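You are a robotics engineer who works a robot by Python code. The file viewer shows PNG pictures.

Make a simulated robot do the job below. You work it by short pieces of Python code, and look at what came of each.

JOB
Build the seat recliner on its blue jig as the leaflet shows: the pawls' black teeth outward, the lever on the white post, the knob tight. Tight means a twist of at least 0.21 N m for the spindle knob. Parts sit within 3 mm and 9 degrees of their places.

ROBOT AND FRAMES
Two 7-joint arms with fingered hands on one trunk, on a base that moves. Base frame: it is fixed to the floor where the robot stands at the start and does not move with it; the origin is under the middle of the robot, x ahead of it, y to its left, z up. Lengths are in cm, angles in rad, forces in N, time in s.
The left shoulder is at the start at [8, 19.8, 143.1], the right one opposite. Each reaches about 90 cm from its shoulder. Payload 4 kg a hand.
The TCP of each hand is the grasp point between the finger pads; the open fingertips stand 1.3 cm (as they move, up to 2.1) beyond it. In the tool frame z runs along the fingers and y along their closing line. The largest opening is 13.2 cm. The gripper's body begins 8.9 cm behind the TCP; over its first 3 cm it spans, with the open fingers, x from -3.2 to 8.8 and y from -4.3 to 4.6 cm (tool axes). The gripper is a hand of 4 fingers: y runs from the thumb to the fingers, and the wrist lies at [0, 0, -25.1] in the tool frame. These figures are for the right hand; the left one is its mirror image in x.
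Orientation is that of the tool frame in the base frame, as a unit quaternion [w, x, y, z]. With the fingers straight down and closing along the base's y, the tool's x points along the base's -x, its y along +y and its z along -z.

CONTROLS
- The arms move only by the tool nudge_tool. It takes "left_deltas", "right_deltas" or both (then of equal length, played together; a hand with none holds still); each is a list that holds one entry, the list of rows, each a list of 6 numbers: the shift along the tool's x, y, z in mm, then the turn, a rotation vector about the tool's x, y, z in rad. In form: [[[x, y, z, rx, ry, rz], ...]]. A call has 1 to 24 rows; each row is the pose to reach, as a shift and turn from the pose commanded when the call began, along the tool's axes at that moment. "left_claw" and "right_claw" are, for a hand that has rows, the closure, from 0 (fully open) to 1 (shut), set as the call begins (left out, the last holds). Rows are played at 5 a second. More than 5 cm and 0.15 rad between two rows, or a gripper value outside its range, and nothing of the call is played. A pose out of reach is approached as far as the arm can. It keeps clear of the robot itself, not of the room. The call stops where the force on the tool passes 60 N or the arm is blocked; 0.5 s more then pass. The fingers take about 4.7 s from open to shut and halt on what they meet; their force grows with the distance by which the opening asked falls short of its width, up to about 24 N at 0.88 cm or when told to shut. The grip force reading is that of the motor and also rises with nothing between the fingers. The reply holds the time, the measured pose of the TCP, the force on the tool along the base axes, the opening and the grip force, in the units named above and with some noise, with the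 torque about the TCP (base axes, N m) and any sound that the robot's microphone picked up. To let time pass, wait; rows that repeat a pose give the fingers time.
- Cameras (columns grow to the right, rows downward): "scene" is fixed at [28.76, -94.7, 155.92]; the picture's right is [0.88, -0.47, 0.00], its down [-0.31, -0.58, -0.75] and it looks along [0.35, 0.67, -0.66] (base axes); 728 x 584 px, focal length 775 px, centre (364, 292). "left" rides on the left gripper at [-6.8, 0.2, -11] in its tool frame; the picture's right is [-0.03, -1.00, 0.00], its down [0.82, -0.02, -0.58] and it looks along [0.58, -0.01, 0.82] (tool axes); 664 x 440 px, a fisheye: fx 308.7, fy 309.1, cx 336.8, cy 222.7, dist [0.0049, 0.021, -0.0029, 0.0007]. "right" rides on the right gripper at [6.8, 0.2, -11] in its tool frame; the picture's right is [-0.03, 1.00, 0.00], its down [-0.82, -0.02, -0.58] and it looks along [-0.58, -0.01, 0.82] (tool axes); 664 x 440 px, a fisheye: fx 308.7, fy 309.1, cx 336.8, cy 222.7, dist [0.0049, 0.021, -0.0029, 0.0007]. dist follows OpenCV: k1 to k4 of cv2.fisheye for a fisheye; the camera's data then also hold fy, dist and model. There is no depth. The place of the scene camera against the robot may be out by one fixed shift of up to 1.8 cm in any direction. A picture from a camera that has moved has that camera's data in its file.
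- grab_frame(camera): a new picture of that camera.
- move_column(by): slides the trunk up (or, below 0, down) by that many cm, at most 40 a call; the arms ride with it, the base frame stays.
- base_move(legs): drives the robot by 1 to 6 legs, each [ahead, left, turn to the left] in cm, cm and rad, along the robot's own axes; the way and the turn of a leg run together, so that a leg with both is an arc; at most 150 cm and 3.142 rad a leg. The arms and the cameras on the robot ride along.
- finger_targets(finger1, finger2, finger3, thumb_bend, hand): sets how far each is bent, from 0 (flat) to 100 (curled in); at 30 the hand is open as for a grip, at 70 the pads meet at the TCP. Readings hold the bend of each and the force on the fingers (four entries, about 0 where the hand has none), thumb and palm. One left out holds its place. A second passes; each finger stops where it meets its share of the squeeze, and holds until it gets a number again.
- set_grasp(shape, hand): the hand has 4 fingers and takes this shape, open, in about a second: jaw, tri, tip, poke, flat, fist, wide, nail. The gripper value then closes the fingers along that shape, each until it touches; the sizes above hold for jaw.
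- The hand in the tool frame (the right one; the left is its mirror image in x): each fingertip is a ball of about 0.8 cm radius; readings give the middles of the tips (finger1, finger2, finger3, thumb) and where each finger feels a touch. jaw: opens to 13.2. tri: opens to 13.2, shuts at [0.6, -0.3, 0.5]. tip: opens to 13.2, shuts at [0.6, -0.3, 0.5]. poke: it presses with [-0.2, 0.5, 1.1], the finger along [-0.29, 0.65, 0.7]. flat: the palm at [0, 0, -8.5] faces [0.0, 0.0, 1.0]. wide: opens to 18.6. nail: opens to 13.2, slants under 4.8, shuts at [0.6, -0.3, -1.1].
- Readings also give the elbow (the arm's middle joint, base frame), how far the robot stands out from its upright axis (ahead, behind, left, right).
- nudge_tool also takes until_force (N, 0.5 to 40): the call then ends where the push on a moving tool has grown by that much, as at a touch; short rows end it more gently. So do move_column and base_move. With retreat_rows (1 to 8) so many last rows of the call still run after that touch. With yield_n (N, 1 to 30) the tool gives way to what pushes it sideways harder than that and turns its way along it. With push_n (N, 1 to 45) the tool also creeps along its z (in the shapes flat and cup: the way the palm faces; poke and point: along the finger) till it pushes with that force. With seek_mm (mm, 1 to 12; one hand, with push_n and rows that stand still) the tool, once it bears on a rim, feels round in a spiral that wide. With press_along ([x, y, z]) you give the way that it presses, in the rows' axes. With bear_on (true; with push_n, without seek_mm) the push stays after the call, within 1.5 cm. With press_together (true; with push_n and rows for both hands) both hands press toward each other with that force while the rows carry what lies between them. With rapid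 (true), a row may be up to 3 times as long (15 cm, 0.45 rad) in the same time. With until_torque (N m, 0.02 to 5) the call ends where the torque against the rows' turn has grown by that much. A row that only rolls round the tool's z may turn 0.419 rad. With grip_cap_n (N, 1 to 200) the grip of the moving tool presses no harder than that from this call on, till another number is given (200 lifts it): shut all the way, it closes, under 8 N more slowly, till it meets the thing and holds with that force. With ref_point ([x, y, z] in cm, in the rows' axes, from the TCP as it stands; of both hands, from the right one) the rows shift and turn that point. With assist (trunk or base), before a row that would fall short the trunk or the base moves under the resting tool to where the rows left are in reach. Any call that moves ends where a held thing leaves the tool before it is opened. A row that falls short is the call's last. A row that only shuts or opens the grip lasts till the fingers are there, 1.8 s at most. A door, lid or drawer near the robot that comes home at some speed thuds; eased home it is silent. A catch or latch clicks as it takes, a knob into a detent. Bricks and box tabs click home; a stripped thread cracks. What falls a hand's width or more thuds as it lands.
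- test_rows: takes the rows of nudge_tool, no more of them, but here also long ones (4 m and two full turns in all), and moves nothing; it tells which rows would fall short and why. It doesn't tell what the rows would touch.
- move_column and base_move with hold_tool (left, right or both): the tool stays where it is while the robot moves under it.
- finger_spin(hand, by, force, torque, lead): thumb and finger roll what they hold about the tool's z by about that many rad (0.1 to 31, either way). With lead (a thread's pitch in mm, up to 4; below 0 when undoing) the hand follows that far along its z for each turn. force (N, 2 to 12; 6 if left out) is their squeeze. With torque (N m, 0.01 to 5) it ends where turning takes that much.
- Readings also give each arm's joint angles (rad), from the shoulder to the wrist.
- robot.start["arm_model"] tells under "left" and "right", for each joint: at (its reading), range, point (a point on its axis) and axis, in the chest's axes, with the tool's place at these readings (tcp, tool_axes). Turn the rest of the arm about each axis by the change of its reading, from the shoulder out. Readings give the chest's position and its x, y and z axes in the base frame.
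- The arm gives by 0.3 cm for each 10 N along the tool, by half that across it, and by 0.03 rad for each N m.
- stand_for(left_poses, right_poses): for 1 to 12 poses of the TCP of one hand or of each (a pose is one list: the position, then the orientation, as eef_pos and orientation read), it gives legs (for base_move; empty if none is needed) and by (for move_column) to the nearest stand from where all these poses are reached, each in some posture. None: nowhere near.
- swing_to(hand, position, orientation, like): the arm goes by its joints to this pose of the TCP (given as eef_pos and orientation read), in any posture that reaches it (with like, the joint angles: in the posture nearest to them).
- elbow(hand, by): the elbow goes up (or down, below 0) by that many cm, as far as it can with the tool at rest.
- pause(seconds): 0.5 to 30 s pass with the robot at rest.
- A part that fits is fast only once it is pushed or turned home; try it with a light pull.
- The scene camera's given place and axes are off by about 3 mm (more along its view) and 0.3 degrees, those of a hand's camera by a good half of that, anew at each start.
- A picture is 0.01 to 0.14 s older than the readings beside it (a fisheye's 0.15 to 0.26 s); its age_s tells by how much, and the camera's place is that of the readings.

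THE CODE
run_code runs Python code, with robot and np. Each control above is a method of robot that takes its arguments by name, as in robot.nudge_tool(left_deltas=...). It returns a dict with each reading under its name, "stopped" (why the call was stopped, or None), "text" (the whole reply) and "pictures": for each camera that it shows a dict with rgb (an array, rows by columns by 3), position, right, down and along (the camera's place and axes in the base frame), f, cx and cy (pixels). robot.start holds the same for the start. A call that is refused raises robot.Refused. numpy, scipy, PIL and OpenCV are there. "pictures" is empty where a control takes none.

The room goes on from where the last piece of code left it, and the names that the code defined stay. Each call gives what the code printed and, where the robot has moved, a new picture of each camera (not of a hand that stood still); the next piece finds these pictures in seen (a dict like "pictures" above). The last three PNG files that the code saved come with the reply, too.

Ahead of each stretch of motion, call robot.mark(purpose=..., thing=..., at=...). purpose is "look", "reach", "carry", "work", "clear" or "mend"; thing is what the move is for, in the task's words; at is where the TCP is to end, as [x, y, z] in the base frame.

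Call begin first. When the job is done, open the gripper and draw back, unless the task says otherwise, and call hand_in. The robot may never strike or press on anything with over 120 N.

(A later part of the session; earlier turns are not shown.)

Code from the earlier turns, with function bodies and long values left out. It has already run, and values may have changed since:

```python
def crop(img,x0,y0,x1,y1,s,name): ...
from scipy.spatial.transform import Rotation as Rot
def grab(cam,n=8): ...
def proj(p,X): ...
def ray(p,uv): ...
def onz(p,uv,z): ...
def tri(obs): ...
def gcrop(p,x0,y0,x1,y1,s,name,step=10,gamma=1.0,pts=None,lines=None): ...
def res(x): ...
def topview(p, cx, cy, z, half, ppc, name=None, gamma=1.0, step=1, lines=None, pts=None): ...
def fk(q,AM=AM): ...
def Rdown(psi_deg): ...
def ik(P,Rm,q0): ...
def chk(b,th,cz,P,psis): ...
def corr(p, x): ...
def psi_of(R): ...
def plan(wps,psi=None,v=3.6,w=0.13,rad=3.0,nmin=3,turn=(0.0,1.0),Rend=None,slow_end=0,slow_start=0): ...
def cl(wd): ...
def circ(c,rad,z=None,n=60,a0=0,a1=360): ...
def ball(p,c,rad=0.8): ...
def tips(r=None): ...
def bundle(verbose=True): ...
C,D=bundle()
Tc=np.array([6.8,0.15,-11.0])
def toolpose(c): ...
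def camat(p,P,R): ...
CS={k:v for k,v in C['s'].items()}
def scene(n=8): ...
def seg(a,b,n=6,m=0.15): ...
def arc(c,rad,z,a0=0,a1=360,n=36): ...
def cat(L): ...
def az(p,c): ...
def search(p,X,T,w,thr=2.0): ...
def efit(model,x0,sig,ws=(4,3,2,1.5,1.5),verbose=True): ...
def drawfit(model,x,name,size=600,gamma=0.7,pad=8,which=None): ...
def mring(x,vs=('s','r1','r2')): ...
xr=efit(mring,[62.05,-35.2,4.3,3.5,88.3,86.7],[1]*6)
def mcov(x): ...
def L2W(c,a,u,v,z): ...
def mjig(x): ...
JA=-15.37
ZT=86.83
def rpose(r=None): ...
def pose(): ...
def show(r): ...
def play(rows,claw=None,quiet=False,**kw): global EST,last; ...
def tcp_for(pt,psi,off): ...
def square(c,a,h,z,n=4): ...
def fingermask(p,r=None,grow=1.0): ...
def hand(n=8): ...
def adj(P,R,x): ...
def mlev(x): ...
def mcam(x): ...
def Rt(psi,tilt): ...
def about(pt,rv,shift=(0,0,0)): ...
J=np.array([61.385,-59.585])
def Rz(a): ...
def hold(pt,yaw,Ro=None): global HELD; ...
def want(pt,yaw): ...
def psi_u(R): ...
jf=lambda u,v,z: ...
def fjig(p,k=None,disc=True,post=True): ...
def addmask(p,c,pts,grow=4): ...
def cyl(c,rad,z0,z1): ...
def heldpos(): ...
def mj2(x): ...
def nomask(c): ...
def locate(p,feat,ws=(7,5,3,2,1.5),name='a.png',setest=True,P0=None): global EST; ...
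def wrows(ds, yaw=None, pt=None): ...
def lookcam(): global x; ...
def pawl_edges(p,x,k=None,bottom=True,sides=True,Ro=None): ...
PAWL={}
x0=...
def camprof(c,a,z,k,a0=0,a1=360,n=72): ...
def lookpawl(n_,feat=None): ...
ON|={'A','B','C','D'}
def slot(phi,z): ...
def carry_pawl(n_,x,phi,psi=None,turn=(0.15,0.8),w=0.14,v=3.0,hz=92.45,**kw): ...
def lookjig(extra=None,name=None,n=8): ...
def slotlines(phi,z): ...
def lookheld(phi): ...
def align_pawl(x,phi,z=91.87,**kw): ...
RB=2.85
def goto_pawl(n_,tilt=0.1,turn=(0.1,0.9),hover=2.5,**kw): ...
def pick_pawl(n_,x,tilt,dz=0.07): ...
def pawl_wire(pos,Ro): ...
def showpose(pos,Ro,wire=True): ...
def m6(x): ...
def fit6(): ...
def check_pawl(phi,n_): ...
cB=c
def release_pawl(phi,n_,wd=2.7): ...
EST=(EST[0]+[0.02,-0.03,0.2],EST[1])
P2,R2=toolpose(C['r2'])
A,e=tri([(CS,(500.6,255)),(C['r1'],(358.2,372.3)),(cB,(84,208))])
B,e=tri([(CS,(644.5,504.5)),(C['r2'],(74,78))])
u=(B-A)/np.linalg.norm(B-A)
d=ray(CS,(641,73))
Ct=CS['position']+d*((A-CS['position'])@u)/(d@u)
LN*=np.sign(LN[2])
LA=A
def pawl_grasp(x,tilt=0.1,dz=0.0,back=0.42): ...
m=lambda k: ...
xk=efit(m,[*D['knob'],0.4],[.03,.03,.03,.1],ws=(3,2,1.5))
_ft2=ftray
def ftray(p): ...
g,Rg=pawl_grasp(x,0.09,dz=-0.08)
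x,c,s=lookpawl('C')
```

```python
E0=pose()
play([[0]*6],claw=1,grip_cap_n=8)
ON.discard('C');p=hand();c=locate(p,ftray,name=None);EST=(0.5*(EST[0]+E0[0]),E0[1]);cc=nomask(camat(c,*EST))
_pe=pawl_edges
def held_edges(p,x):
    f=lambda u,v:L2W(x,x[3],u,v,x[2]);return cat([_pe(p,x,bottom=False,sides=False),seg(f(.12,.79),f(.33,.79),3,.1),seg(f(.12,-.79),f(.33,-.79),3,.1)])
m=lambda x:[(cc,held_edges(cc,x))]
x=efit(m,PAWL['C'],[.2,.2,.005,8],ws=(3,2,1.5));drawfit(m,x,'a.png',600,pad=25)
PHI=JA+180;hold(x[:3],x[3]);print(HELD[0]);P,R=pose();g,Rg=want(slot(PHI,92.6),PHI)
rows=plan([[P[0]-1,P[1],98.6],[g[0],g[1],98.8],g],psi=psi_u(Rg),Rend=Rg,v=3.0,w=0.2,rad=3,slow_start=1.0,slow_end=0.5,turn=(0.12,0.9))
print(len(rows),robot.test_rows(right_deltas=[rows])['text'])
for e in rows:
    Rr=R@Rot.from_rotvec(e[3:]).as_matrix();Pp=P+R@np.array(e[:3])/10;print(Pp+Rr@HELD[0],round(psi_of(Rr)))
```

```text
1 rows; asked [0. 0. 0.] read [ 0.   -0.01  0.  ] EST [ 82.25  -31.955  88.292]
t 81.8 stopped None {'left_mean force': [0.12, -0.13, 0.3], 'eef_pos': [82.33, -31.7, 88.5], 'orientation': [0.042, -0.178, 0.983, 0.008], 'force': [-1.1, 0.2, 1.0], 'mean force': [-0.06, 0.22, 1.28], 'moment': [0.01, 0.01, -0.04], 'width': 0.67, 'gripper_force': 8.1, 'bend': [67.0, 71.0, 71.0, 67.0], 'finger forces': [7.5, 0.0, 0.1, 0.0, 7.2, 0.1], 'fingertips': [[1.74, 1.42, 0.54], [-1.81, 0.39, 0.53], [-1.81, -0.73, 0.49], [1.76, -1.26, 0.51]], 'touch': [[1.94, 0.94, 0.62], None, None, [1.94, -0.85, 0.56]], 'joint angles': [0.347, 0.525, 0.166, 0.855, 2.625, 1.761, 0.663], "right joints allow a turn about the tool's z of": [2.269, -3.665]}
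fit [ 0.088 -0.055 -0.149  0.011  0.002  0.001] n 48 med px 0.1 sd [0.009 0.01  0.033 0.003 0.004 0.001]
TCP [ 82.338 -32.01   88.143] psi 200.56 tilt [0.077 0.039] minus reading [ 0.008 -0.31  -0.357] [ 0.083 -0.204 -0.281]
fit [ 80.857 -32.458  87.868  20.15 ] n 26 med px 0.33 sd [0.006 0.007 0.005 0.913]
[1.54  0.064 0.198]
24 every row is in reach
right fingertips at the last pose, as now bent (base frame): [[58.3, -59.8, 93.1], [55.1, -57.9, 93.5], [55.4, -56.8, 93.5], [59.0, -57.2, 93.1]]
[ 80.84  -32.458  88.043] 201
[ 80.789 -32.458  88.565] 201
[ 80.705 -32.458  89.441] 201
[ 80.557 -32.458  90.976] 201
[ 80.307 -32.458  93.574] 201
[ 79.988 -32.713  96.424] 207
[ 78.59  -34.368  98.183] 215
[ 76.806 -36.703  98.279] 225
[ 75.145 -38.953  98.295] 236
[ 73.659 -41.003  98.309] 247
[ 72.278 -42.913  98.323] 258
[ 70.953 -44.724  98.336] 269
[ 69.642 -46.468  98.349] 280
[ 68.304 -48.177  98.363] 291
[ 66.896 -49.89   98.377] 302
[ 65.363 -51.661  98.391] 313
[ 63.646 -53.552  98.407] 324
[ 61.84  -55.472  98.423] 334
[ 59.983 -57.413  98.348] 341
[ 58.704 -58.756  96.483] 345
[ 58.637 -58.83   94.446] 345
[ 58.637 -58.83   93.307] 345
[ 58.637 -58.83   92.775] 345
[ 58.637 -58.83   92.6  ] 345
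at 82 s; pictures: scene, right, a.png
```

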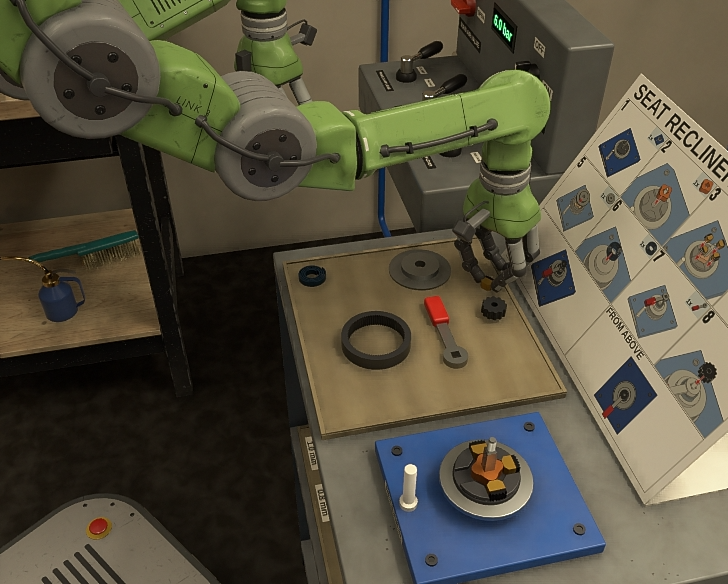

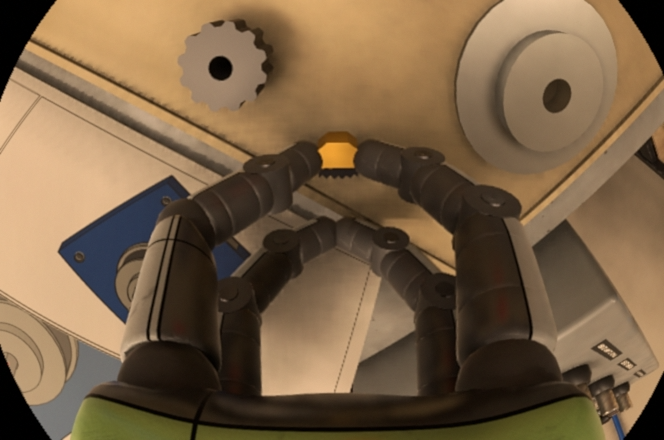

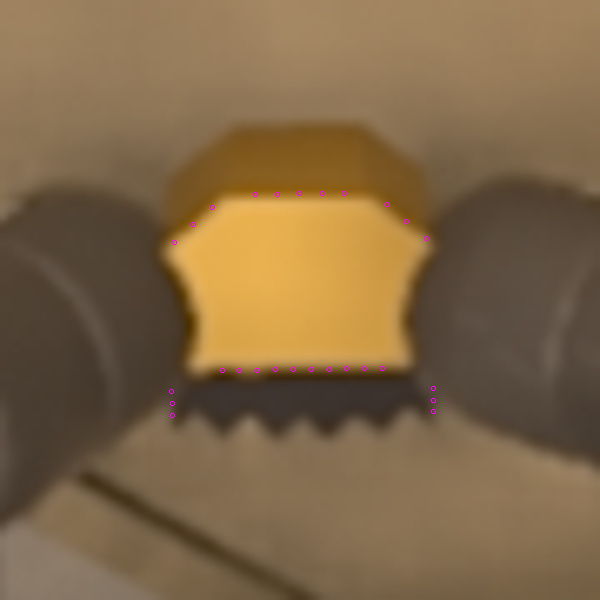

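```python
EST=(E0[0]+[0,0,0.04],E0[1]);cc=nomask(camat(c,*EST));x=efit(m,PAWL['C'],[.2,.2,.005,8],ws=(3,2,1.5));hold(x[:3],x[3]);print(HELD[0])
P,R=pose();g,Rg=want(L2W(J,PHI,RB-0.1,0,92.85),PHI)
rows=plan([[P[0]-1,P[1],98.6],[g[0],g[1],98.8],g],psi=psi_u(Rg),Rend=Rg,v=3.0,w=0.2,rad=3,slow_start=1.0,slow_end=0.5,turn=(0.12,0.9))
robot.mark(purpose='carry',thing='pawl',at=(g-[0,0,1]).tolist())
r=play(rows,rapid=True)
def lookheld(phi):
    h=heldpos();c,s=lookjig(cyl(L2W(h,phi,-.4,0,0),1.2,h[2]-1.1,h[2]),name='c.png');h=heldpos();cc=nomask(c)
    addmask(cc,c,cyl(J,.42,94,95.75),1)
    m=lambda x:[(cc,held_edges(cc,x))]
    x=efit(m,[*h,phi],[.1,.1,.005,5],ws=(3,2,1.5))
    P,R=pose();e=Rz(phi).T@(x[:3]-slot(phi,0));print('radial err %.3f lateral err %.3f yaw err %.2f top z %.2f'%(e[0],e[1],x[3]-phi,x[2]),'in tool',R.T@(x[:3]-P),HELD[0])
    u=proj(c,h).astype(int);gcrop(c,u[0]-60,u[1]-70,u[0]+60,u[1]+50,6,'a.png',gamma=.7,step=0,pts=proj(c,cat([pawl_edges(c,x,bottom=x),held_edges(c,x)])[0]),lines=[proj(c,L) for L in slotlines(phi,90.76)])
    u=proj(s,h).astype(int);gcrop(s,u[0]-45,u[1]-45,u[0]+45,u[1]+45,8,'b.png',gamma=.6,step=0,pts=proj(s,pawl_edges(s,x,bottom=x)[0]))
    return x,c,s
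x,c,s=lookheld(PHI)
```

```text
fit [ 80.873 -32.412  87.869  20.24 ] n 26 med px 0.27 sd [0.006 0.007 0.005 0.842]
[1.488 0.06  0.318]
24 rows; asked [-24.903 -26.471   4.981] read [-25.07 -26.54   5.56] EST [ 57.18  -58.495  93.892]
t 87.0 stopped None {'eef_pos': [57.26, -58.24, 94.06], 'orientation': [-0.001, 0.99, -0.134, -0.054], 'force': [0.4, 0.1, 0.2], 'moment': [-0.01, 0.02, -0.02], 'width': 0.67, 'gripper_force': 8.4, 'bend': [67.0, 71.0, 71.0, 67.0], 'finger forces': [6.9, 0.1, 0.0, 0.0, 6.9, 0.1], 'fingertips': [[1.74, 1.42, 0.54], [-1.81, 0.39, 0.53], [-1.81, -0.73, 0.49], [1.76, -1.26, 0.51]], 'touch': [[1.73, 0.83, 0.46], None, None, [1.8, -0.91, 0.5]], 'joint angles': [1.028, -0.284, 1.176, 0.789, 2.302, 2.213, -2.775], "right joints allow a turn about the tool's z of": [6.109, -0.349]}
fit [ 0.034  0.169  0.005 -0.003 -0.    -0.   ] n 66 med px 0.14 sd [0.015 0.011 0.009 0.001 0.002 0.002]
TCP [ 57.214 -58.326  93.897] psi 344.51 tilt [-0.105  0.015] minus reading [-0.046 -0.086 -0.163] [-0.169 -0.046 -0.078]
fit [ 58.592 -58.771  93.423 163.775] n 27 med px 0.24 sd [0.006 0.007 0.005 0.82 ]
radial err 0.059 lateral err -0.045 yaw err -0.86 top z 93.42 in tool [1.488 0.056 0.319] [1.488 0.06  0.318]
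at 87 s; pictures: scene, right, c.png, a.png, b.png
```

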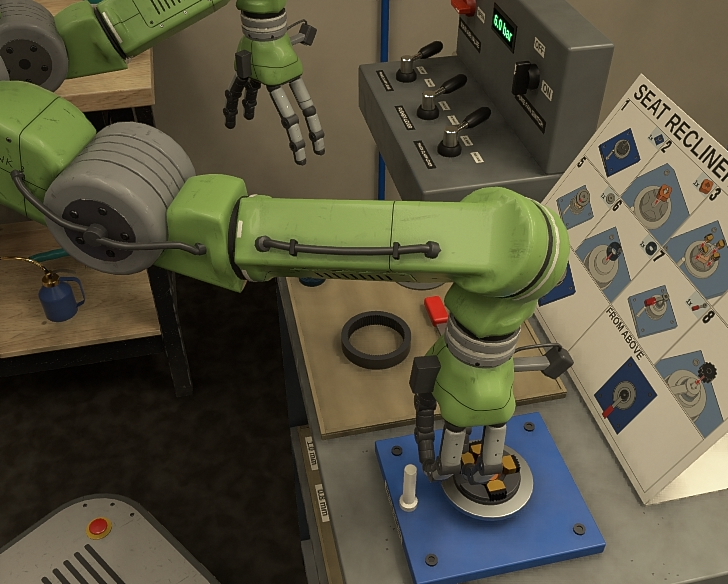

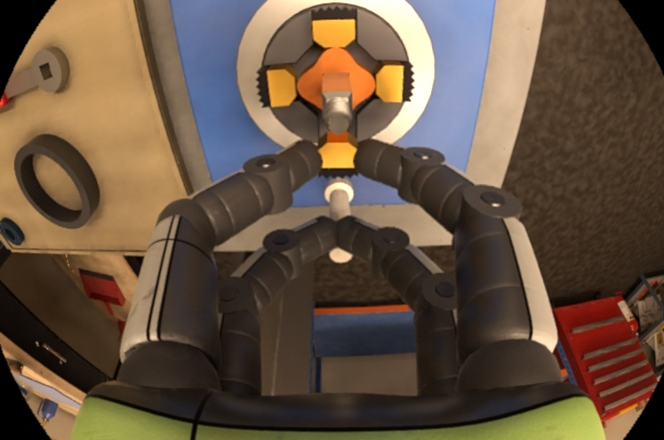

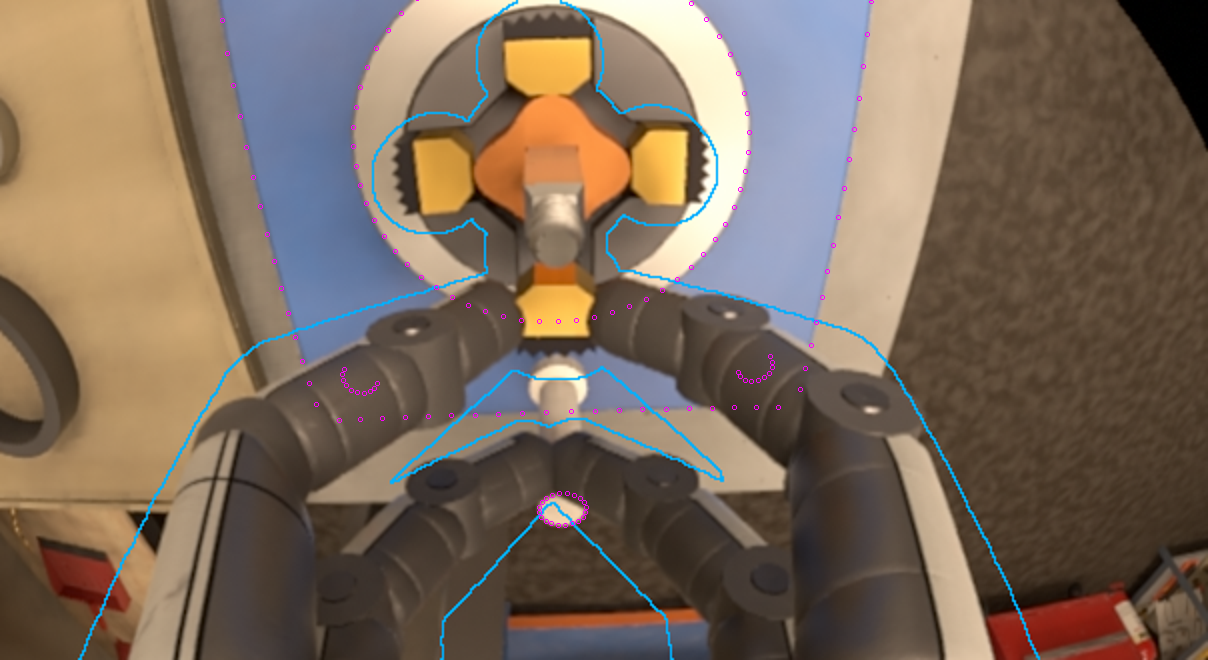

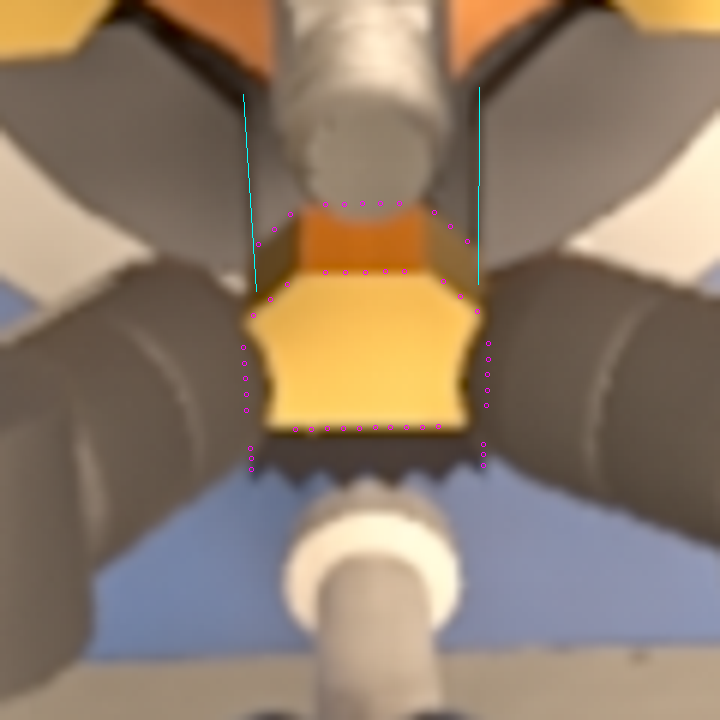

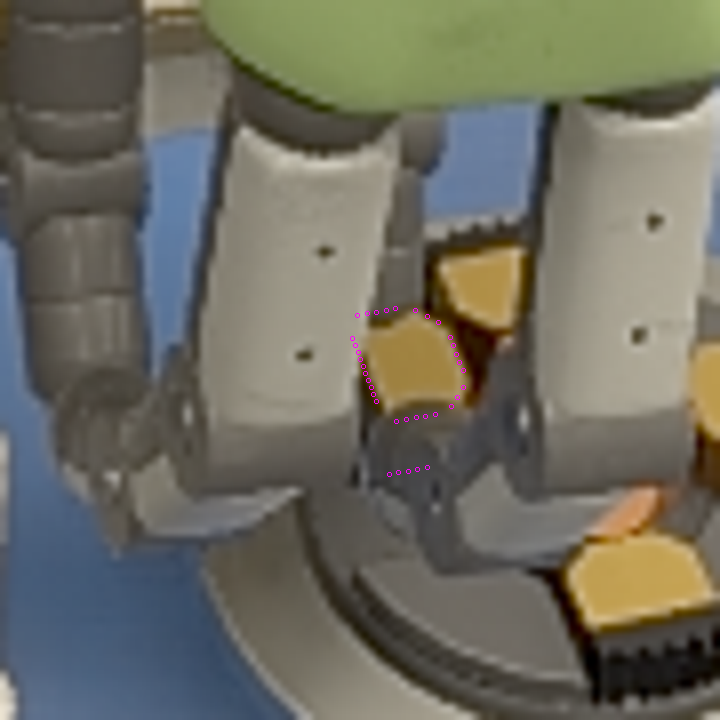

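```python
hold(x[:3],x[3]);d=L2W(J,PHI,RB+0.02,0.0,91.88)-x[:3];dd=d[:2]*0.8
r=play(wrows([[*dd,d[2]*f] for f in (.1,.33,.6,.8,.93,1,1)],yaw=0.7),until_force=3)
x,c,s=lookheld(PHI)
```

```text
7 rows; asked [ 0.016 -0.06  -1.543] read [-0.06  0.28 -1.38] EST [ 57.154 -58.046  92.517]
t 89.0 stopped stopped in row 7 (right hand): the force on the tool changed by as much as was asked; the commanded pose now lies on the row's line, as far along as the tool got {'eef_pos': [57.2, -57.96, 92.68], 'orientation': [-0.001, 0.99, -0.127, -0.054], 'force': [0.2, 0.9, 0.7], 'moment': [0.01, 0.02, -0.03], 'width': 0.67, 'gripper_force': 8.1, 'bend': [66.0, 71.0, 71.0, 66.0], 'finger forces': [7.4, 0.0, 0.0, 0.1, 8.2, 0.0], 'fingertips': [[1.74, 1.42, 0.54], [-1.81, 0.39, 0.53], [-1.81, -0.73, 0.49], [1.76, -1.26, 0.51]], 'touch': [[1.76, 0.88, 0.53], None, None, [1.96, -0.96, 0.66]], 'joint angles': [1.026, -0.271, 1.134, 0.787, 2.33, 2.168, -2.759], "right joints allow a turn about the tool's z of": [6.109, -0.349], 'stopped in row 7 (right hand)': "the force on the tool changed by as much as was asked; the commanded pose now lies on the row's line, as far along as the tool got"}
fit [ 0.072 -0.26  -0.14  -0.003  0.001  0.   ] n 76 med px 0.12 sd [0.012 0.006 0.007 0.001 0.002 0.001]
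TCP [ 57.226 -58.306  92.377] psi 345.37 tilt [-0.106  0.015] minus reading [ 0.026 -0.346 -0.303] [-0.076 -0.008 -0.252]
fit [ 58.608 -58.751  91.901 164.927] n 17 med px 0.09 sd [0.006 0.009 0.005 0.989]
radial err 0.049 lateral err -0.068 yaw err 0.30 top z 91.90 in tool [1.491 0.077 0.319] [1.488 0.056 0.319]
at 89 s; pictures: scene, right, c.png, a.png, b.png
```

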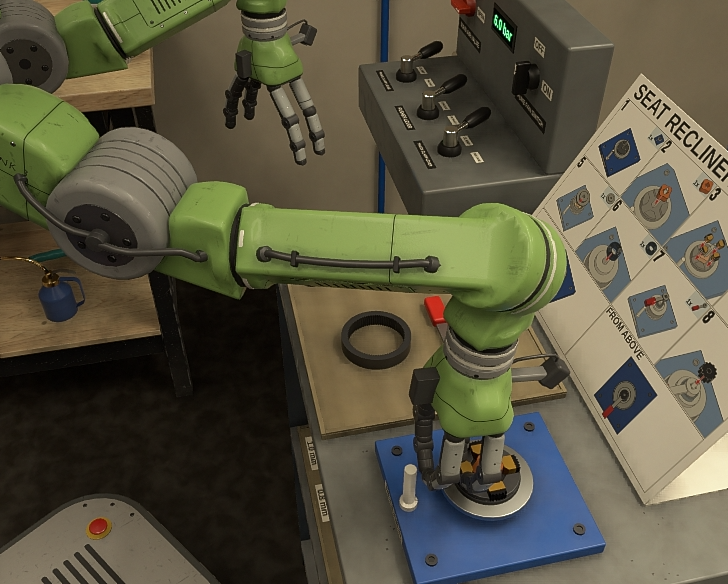

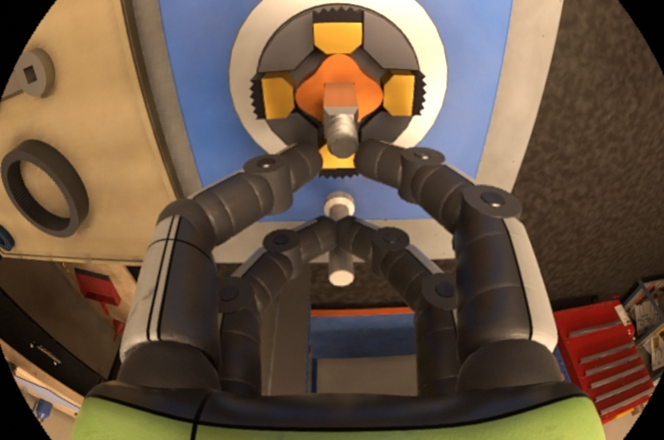

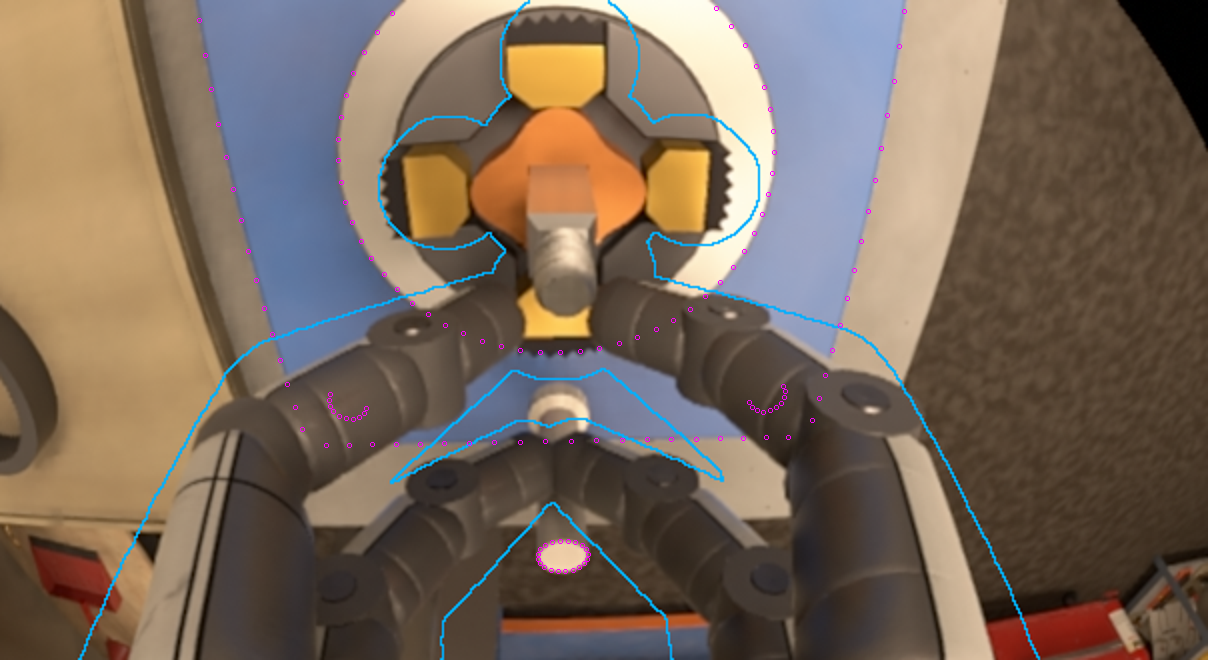

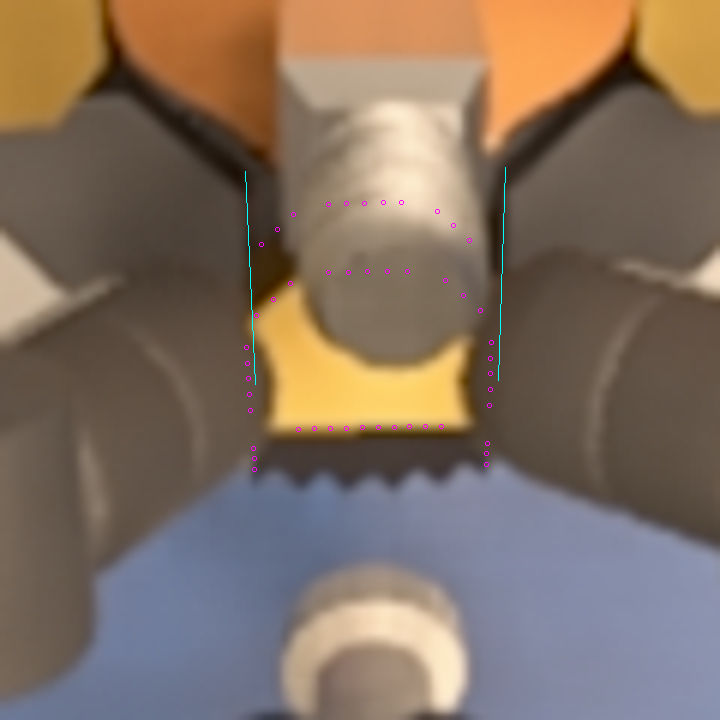

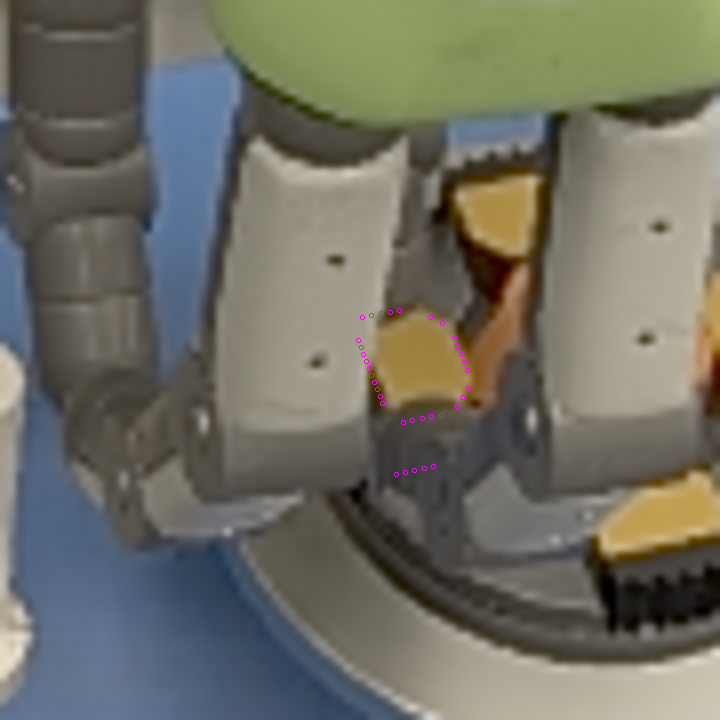

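```python
hold(x[:3],x[3]);d=Rz(PHI)@[-0.03,0.055,0.03]
r=play(wrows([d,d,d]))
h=heldpos();c,s=lookjig(cyl(L2W(h,PHI,-.4,0,0),1.2,h[2]-1.1,h[2]));e=Rz(PHI).T@(heldpos()-slot(PHI,0));print(e)
if abs(e[1])<0.045 and -0.07<e[0]<0.08: c,s=release_pawl(PHI,'C')
```

```text
3 rows; asked [ 0.014 -0.061  0.03 ] read [-0.11 -0.27  0.13] EST [ 57.241 -58.367  92.407]
t 89.7 stopped None {'left_mean force': [0.03, -0.15, 0.14], 'eef_pos': [57.09, -58.23, 92.81], 'orientation': [-0.001, 0.99, -0.127, -0.054], 'force': [0.7, -0.2, -0.4], 'mean force': [0.11, 0.16, 0.07], 'moment': [0.01, 0.03, -0.01], 'width': 0.67, 'gripper_force': 8.1, 'bend': [66.0, 71.0, 71.0, 66.0], 'finger forces': [7.2, 0.1, 0.1, 0.1, 7.3, 0.0], 'fingertips': [[1.74, 1.42, 0.54], [-1.81, 0.39, 0.53], [-1.81, -0.73, 0.49], [1.76, -1.26, 0.51]], 'touch': [[1.81, 0.73, 0.49], None, None, [1.75, -0.78, 0.51]], 'joint angles': [1.028, -0.271, 1.14, 0.785, 2.325, 2.175, -2.766], "right joints allow a turn about the tool's z of": [6.109, -0.349]}
fit [ 0.005 -0.036  0.203 -0.001  0.    -0.   ] n 76 med px 0.12 sd [0.012 0.006 0.007 0.001 0.002 0.001]
TCP [ 57.246 -58.403  92.609] psi 345.33 tilt [-0.107  0.015] minus reading [ 0.156 -0.173 -0.201] [-0.033  0.025 -0.166]
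[ 0.005  0.021 92.133]
6 rows; asked [0.  0.  3.2] read [0.05 0.08 3.23] EST [ 57.246 -58.403  95.809]
t 92.1 stopped None {'eef_pos': [57.14, -58.15, 96.04], 'orientation': [-0.001, 0.99, -0.127, -0.054], 'force': [0.5, -0.9, -0.4], 'moment': [0.03, -0.04, -0.01], 'width': 2.65, 'gripper_force': 0.0, 'bend': [62.0, 62.0, 62.0, 62.0], 'finger forces': [0.1, 0.1, 0.1, 0.0, 0.0, 0.0], 'fingertips': [[1.76, 2.16, 0.46], [-1.86, 2.14, 0.44], [-1.8, -2.08, 0.48], [1.79, -2.13, 0.47]], 'joint angles': [1.026, -0.304, 1.243, 0.778, 2.258, 2.278, -2.834], "right joints allow a turn about the tool's z of": [6.283, -0.175]}
fit [-0.01   0.023 -0.069 -0.001  0.002  0.   ] n 91 med px 0.17 sd [0.018 0.01  0.01  0.001 0.002 0.001]
TCP [ 57.236 -58.38   95.74 ] psi 345.35 tilt [-0.108  0.014] minus reading [ 0.096 -0.23  -0.3  ] [-0.233  0.051 -0.297]
fit [ 58.639 -58.83   91.421 164.482] n 29 med px 0.25 sd [0.007 0.01  0.005 1.13 ]
placed: radial -0.002 lateral -0.000 yaw -0.15
at 92 s; pictures: scene, right, a.png
```

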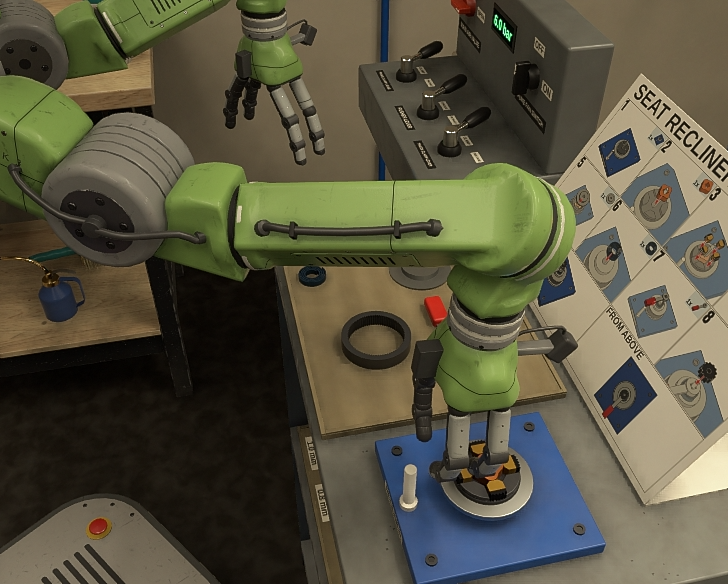

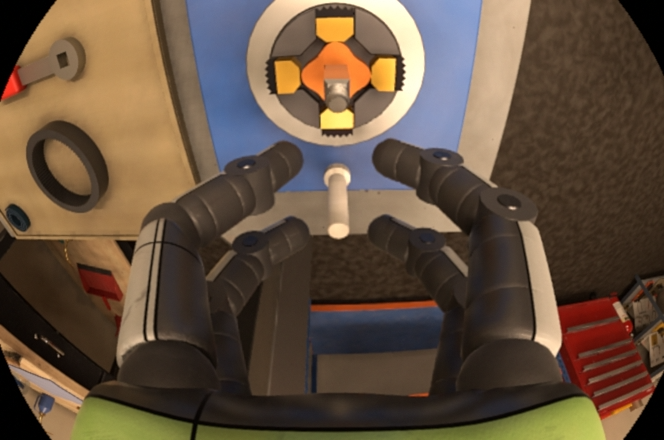

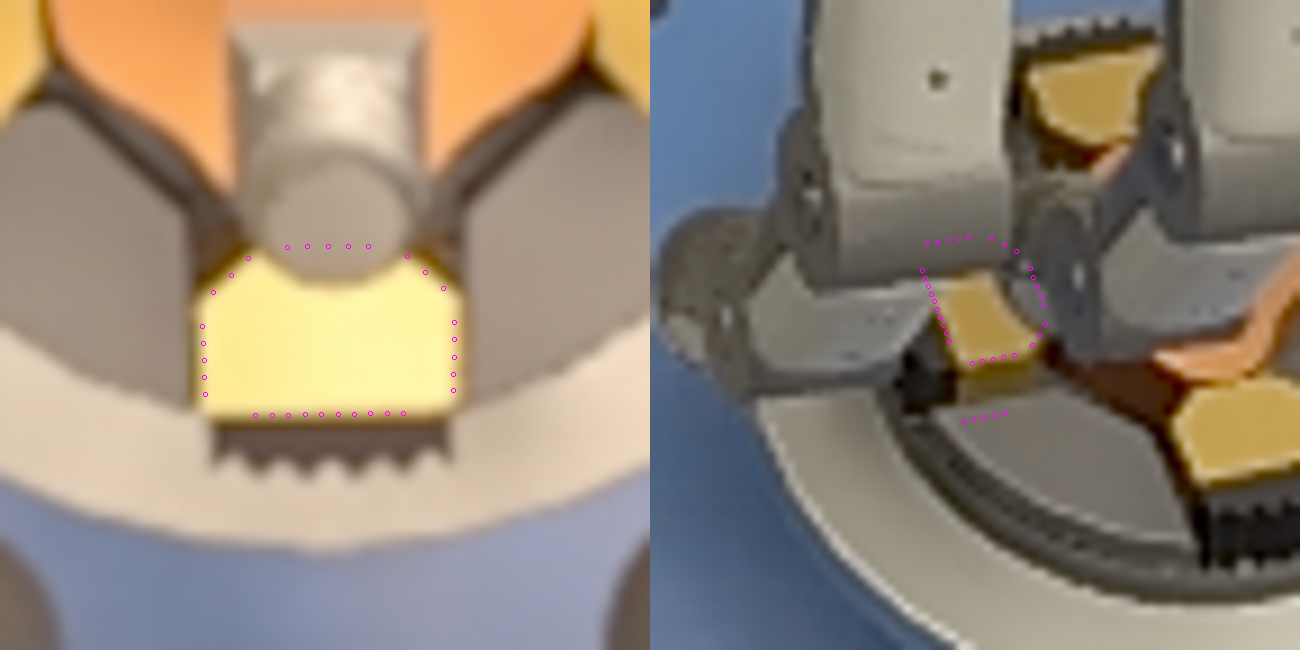

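```python
P,R=pose();g=np.array([xr[0],xr[1],ZT+1.15+0.5]);PSI=325
robot.mark(purpose='reach',thing='toothed ring',at=g.tolist())
rows=plan([[P[0],P[1]+0.3,99.0],[g[0],g[1],97.5],g+[0,0,2.8]],psi=PSI,v=3.0,rad=3,turn=(0.0,0.8),slow_end=0.3,nmin=15)
t=robot.test_rows(right_deltas=[rows])['text'];print(len(rows),t);assert t.startswith('every')
r=play(rows,claw=cl(9.6))
p=hand();c=locate(p,ftray);s=scene(16)
topview(s,*J,91.42,5,80,'b.png',gamma=.7,lines=[circ(J,3.3,0),circ(J,3.45,0)])
topview(c,xr[0],xr[1],xr[4],5,90,'c.png',gamma=.7,lines=[circ(xr,3.45,0)])
```

```text
15 every row is in reach
right fingertips at the last pose, as now bent (base frame): [[62.2, -37.8, 91.1], [59.3, -35.6, 91.1], [61.7, -32.2, 91.1], [64.7, -34.3, 91.2]]
15 rows; asked [ 4.788 23.206 -4.46 ] read [ 4.89 23.29 -4.21] EST [ 62.024 -35.174  91.28 ]
t 95.3 stopped None {'eef_pos': [62.03, -34.86, 91.83], 'orientation': [-0.001, 0.954, -0.299, -0.002], 'force': [-1.1, 0.9, -0.4], 'moment': [0.0, 0.01, -0.01], 'width': 9.52, 'gripper_force': 0.0, 'bend': [41.0, 41.0, 41.0, 42.0], 'finger forces': [0.0, 0.0, 0.0, 0.1, 0.0, 0.0], 'fingertips': [[1.76, 5.45, 0.49], [-1.77, 5.63, 0.52], [-1.88, -5.68, 0.53], [1.77, -5.59, 0.59]], 'joint angles': [0.421, -0.473, 0.986, 1.225, 2.395, 2.159, -1.787], "right joints allow a turn about the tool's z of": [4.887, -1.222]}
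fit [ 0.1    0.158  0.397 -0.006 -0.001  0.004] n 123 med px 0.15 sd [0.007 0.007 0.007 0.001 0.001 0.001]
TCP [ 62.124 -35.016  91.677] psi 325.27 tilt [-0.    -0.002] minus reading [ 0.094 -0.156 -0.153] [-0.083  0.065  0.024]
at 95 s; pictures: scene, right, a.png, b.png, c.png
```

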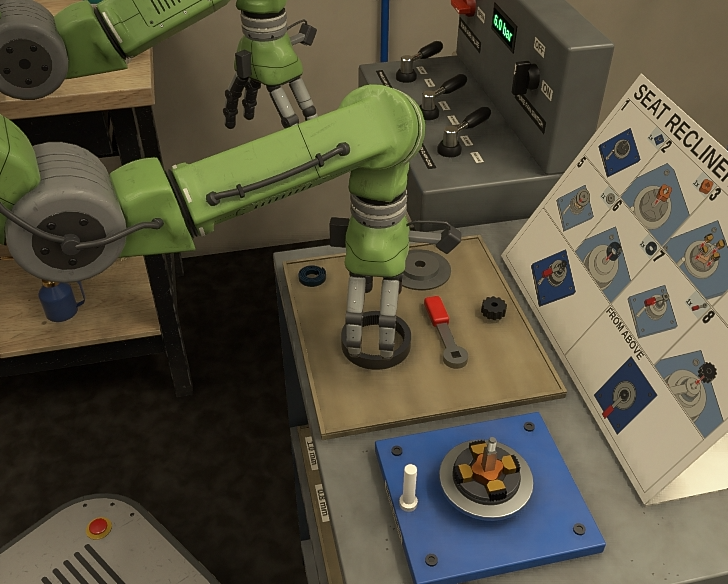

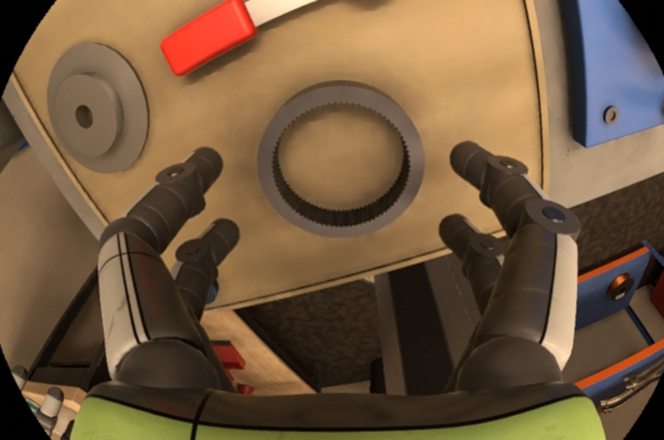

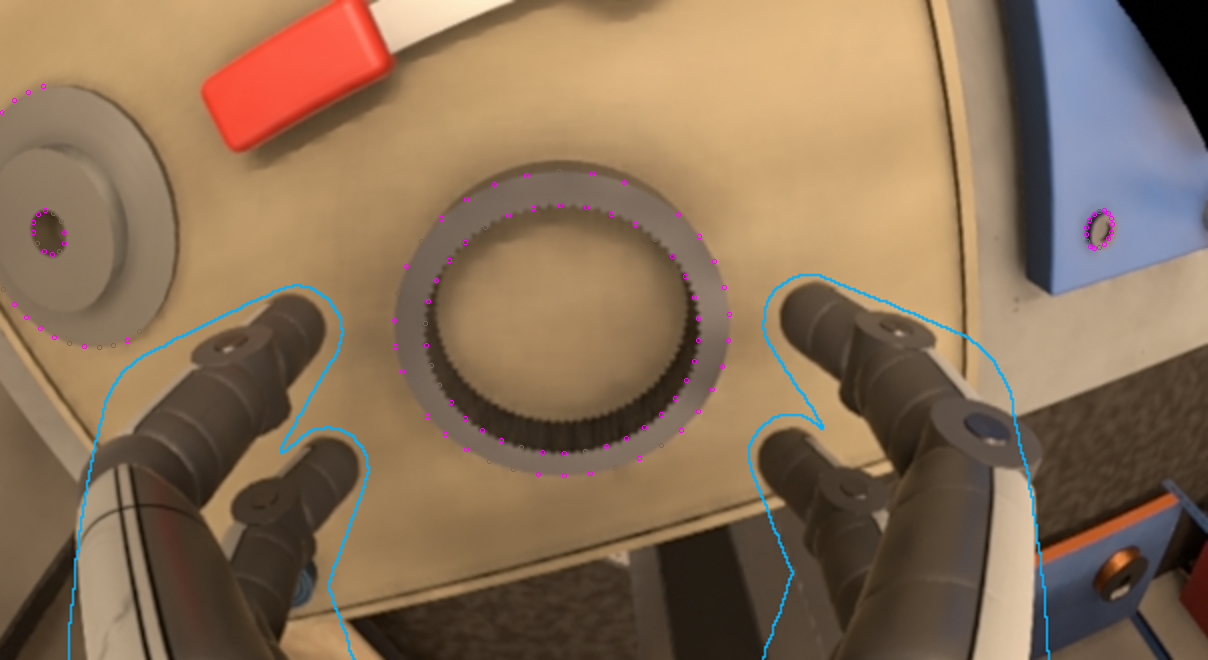

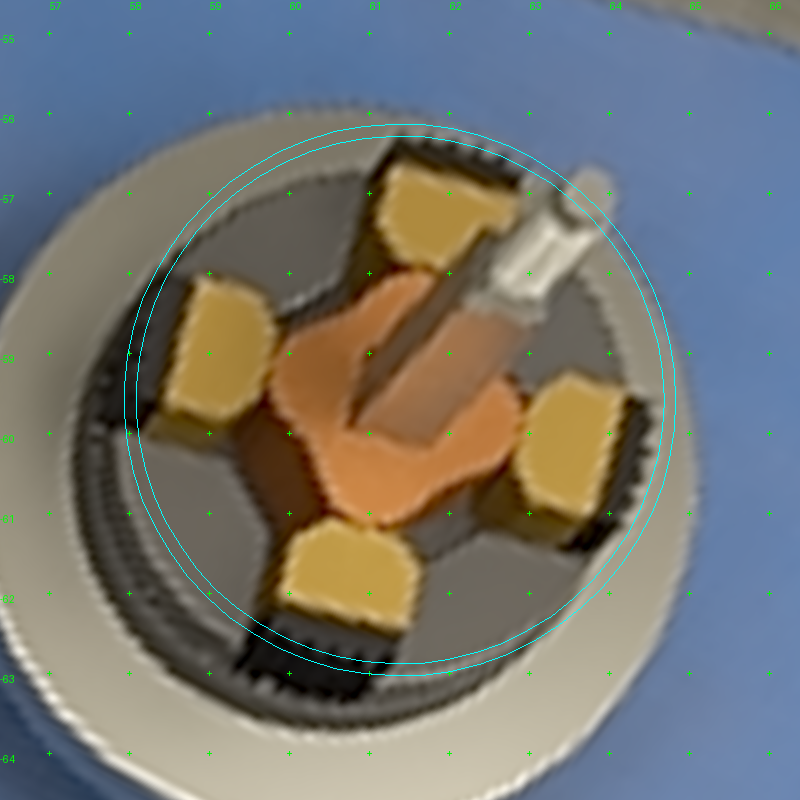

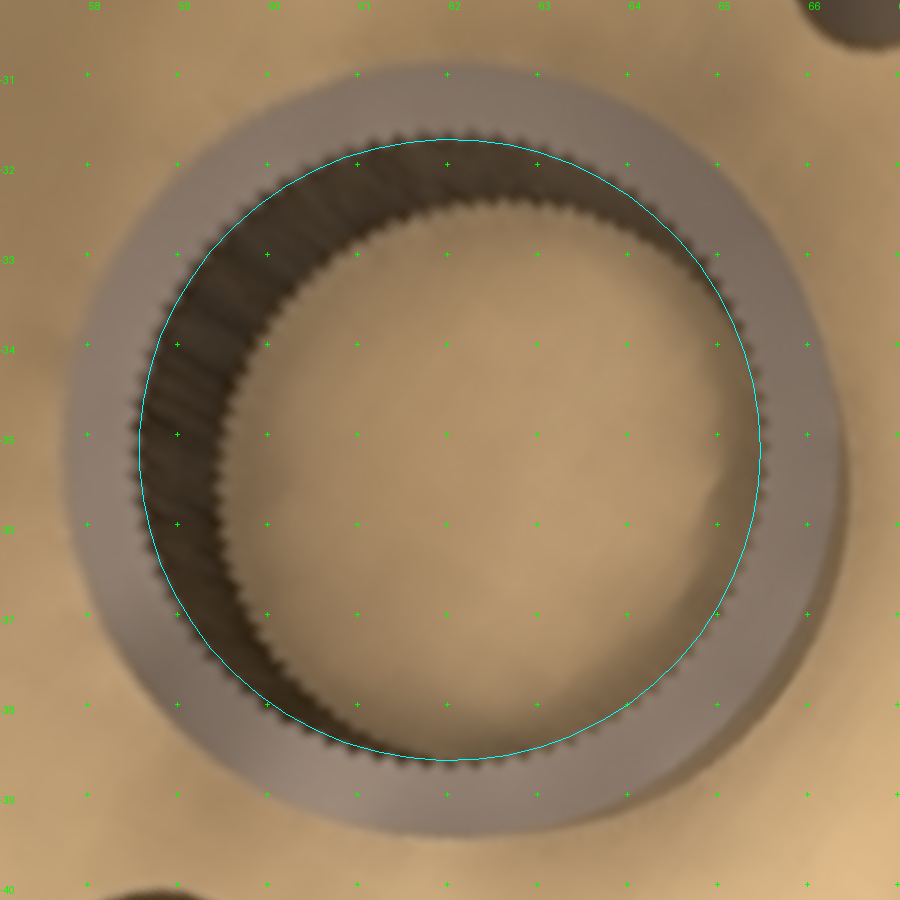

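```python
cR=c
r=play(plan([g+[0,0,1.2],g],psi=PSI,v=1.0,slow_end=0.2),claw=cl(8.7))
p=hand();c=locate(p,ftray,name=None);d=g-pose()[0];print(d)
if np.abs(d).max()<0.25:
    r=play([[0]*6],claw=1,grip_cap_n=16)
    ON.discard('ring');E0=pose();p=hand();s=scene();c=camat(p,*E0)
    def mr(x):
        Ro=Rot.from_rotvec([x[3],x[4],0]).as_matrix();out=[]
        for v in (c,s):
            a=az(v,x0);L=[arc((0,0),4.32,0,n=60),arc((0,0),3.5,0,n=60),arc((0,0),3.5,-1.65,a+130,a+230,16)]
            if v is s: L.append(arc((0,0),4.32,-1.65,a-65,a+65,20))
            X,T=cat(L);out.append((v,(X@Ro.T+x[:3],T@Ro.T)))
        return out
    x0=[xr[0],xr[1],xr[4],0,0];x=efit(mr,x0,[.2,.2,.2,.02,.02]);drawfit(mr,x,'a.png',700);hold(x[:3],0);print(HELD[0])
```

```text
6 rows; asked [-0.1   -0.158 -3.197] read [-0.33 -0.17 -3.26] EST [ 62.024 -35.174  88.48 ]
t 96.9 stopped None {'eef_pos': [61.7, -35.03, 88.57], 'orientation': [-0.002, 0.953, -0.303, 0.002], 'force': [-1.0, -0.9, 0.3], 'moment': [-0.01, 0.03, 0.01], 'width': 8.6, 'gripper_force': 0.2, 'bend': [44.0, 44.0, 44.0, 44.0], 'finger forces': [0.1, 0.0, 0.0, 0.1, 0.0, 0.0], 'fingertips': [[1.83, 5.16, 0.5], [-1.81, 5.04, 0.59], [-1.77, -5.09, 0.71], [1.8, -5.15, 0.6]], 'joint angles': [0.422, -0.443, 0.892, 1.213, 2.461, 2.035, -1.712], "right joints allow a turn about the tool's z of": [4.712, -1.396]}
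fit [-0.145 -0.024 -0.131 -0.009 -0.001  0.003] n 110 med px 0.21 sd [0.005 0.005 0.006 0.001 0.001 0.   ]
TCP [ 61.879 -35.198  88.349] psi 324.84 tilt [ 0.007 -0.007] minus reading [ 0.179 -0.168 -0.221] [ 0.054 -0.031 -0.069]
[0.145 0.024 0.131]
1 rows; asked [0. 0. 0.] read [-0.01  0.01 -0.04] EST [ 61.879 -35.198  88.349]
t 98.5 stopped None {'left_mean force': [0.06, -0.22, 0.18], 'eef_pos': [61.69, -35.02, 88.53], 'orientation': [-0.002, 0.953, -0.303, 0.002], 'force': [-0.1, -0.1, 0.4], 'mean force': [-0.18, -0.04, -0.07], 'moment': [-0.03, -0.02, 0.0], 'width': 7.17, 'gripper_force': 15.5, 'bend': [49.0, 50.0, 48.0, 48.0], 'finger forces': [14.1, 13.9, 14.0, 0.0, 13.5, 0.0], 'fingertips': [[1.82, 4.29, 0.52], [-1.86, 4.18, 0.47], [-1.77, -4.46, 0.56], [1.94, -4.56, 0.45]], 'touch': [[1.72, 3.9, 0.47], [-1.63, 3.69, 0.5], [-1.74, -3.86, 0.46], [1.67, -4.12, 0.49]], 'joint angles': [0.422, -0.443, 0.892, 1.215, 2.463, 2.033, -1.712], "right joints allow a turn about the tool's z of": [4.712, -1.396]}
fit [ 62.058 -35.215  88.488   0.006   0.005] n 233 med px 0.27 sd [0.004 0.005 0.008 0.002 0.002]
[ 0.158 -0.09  -0.138]
at 99 s; pictures: scene, right, a.png
```

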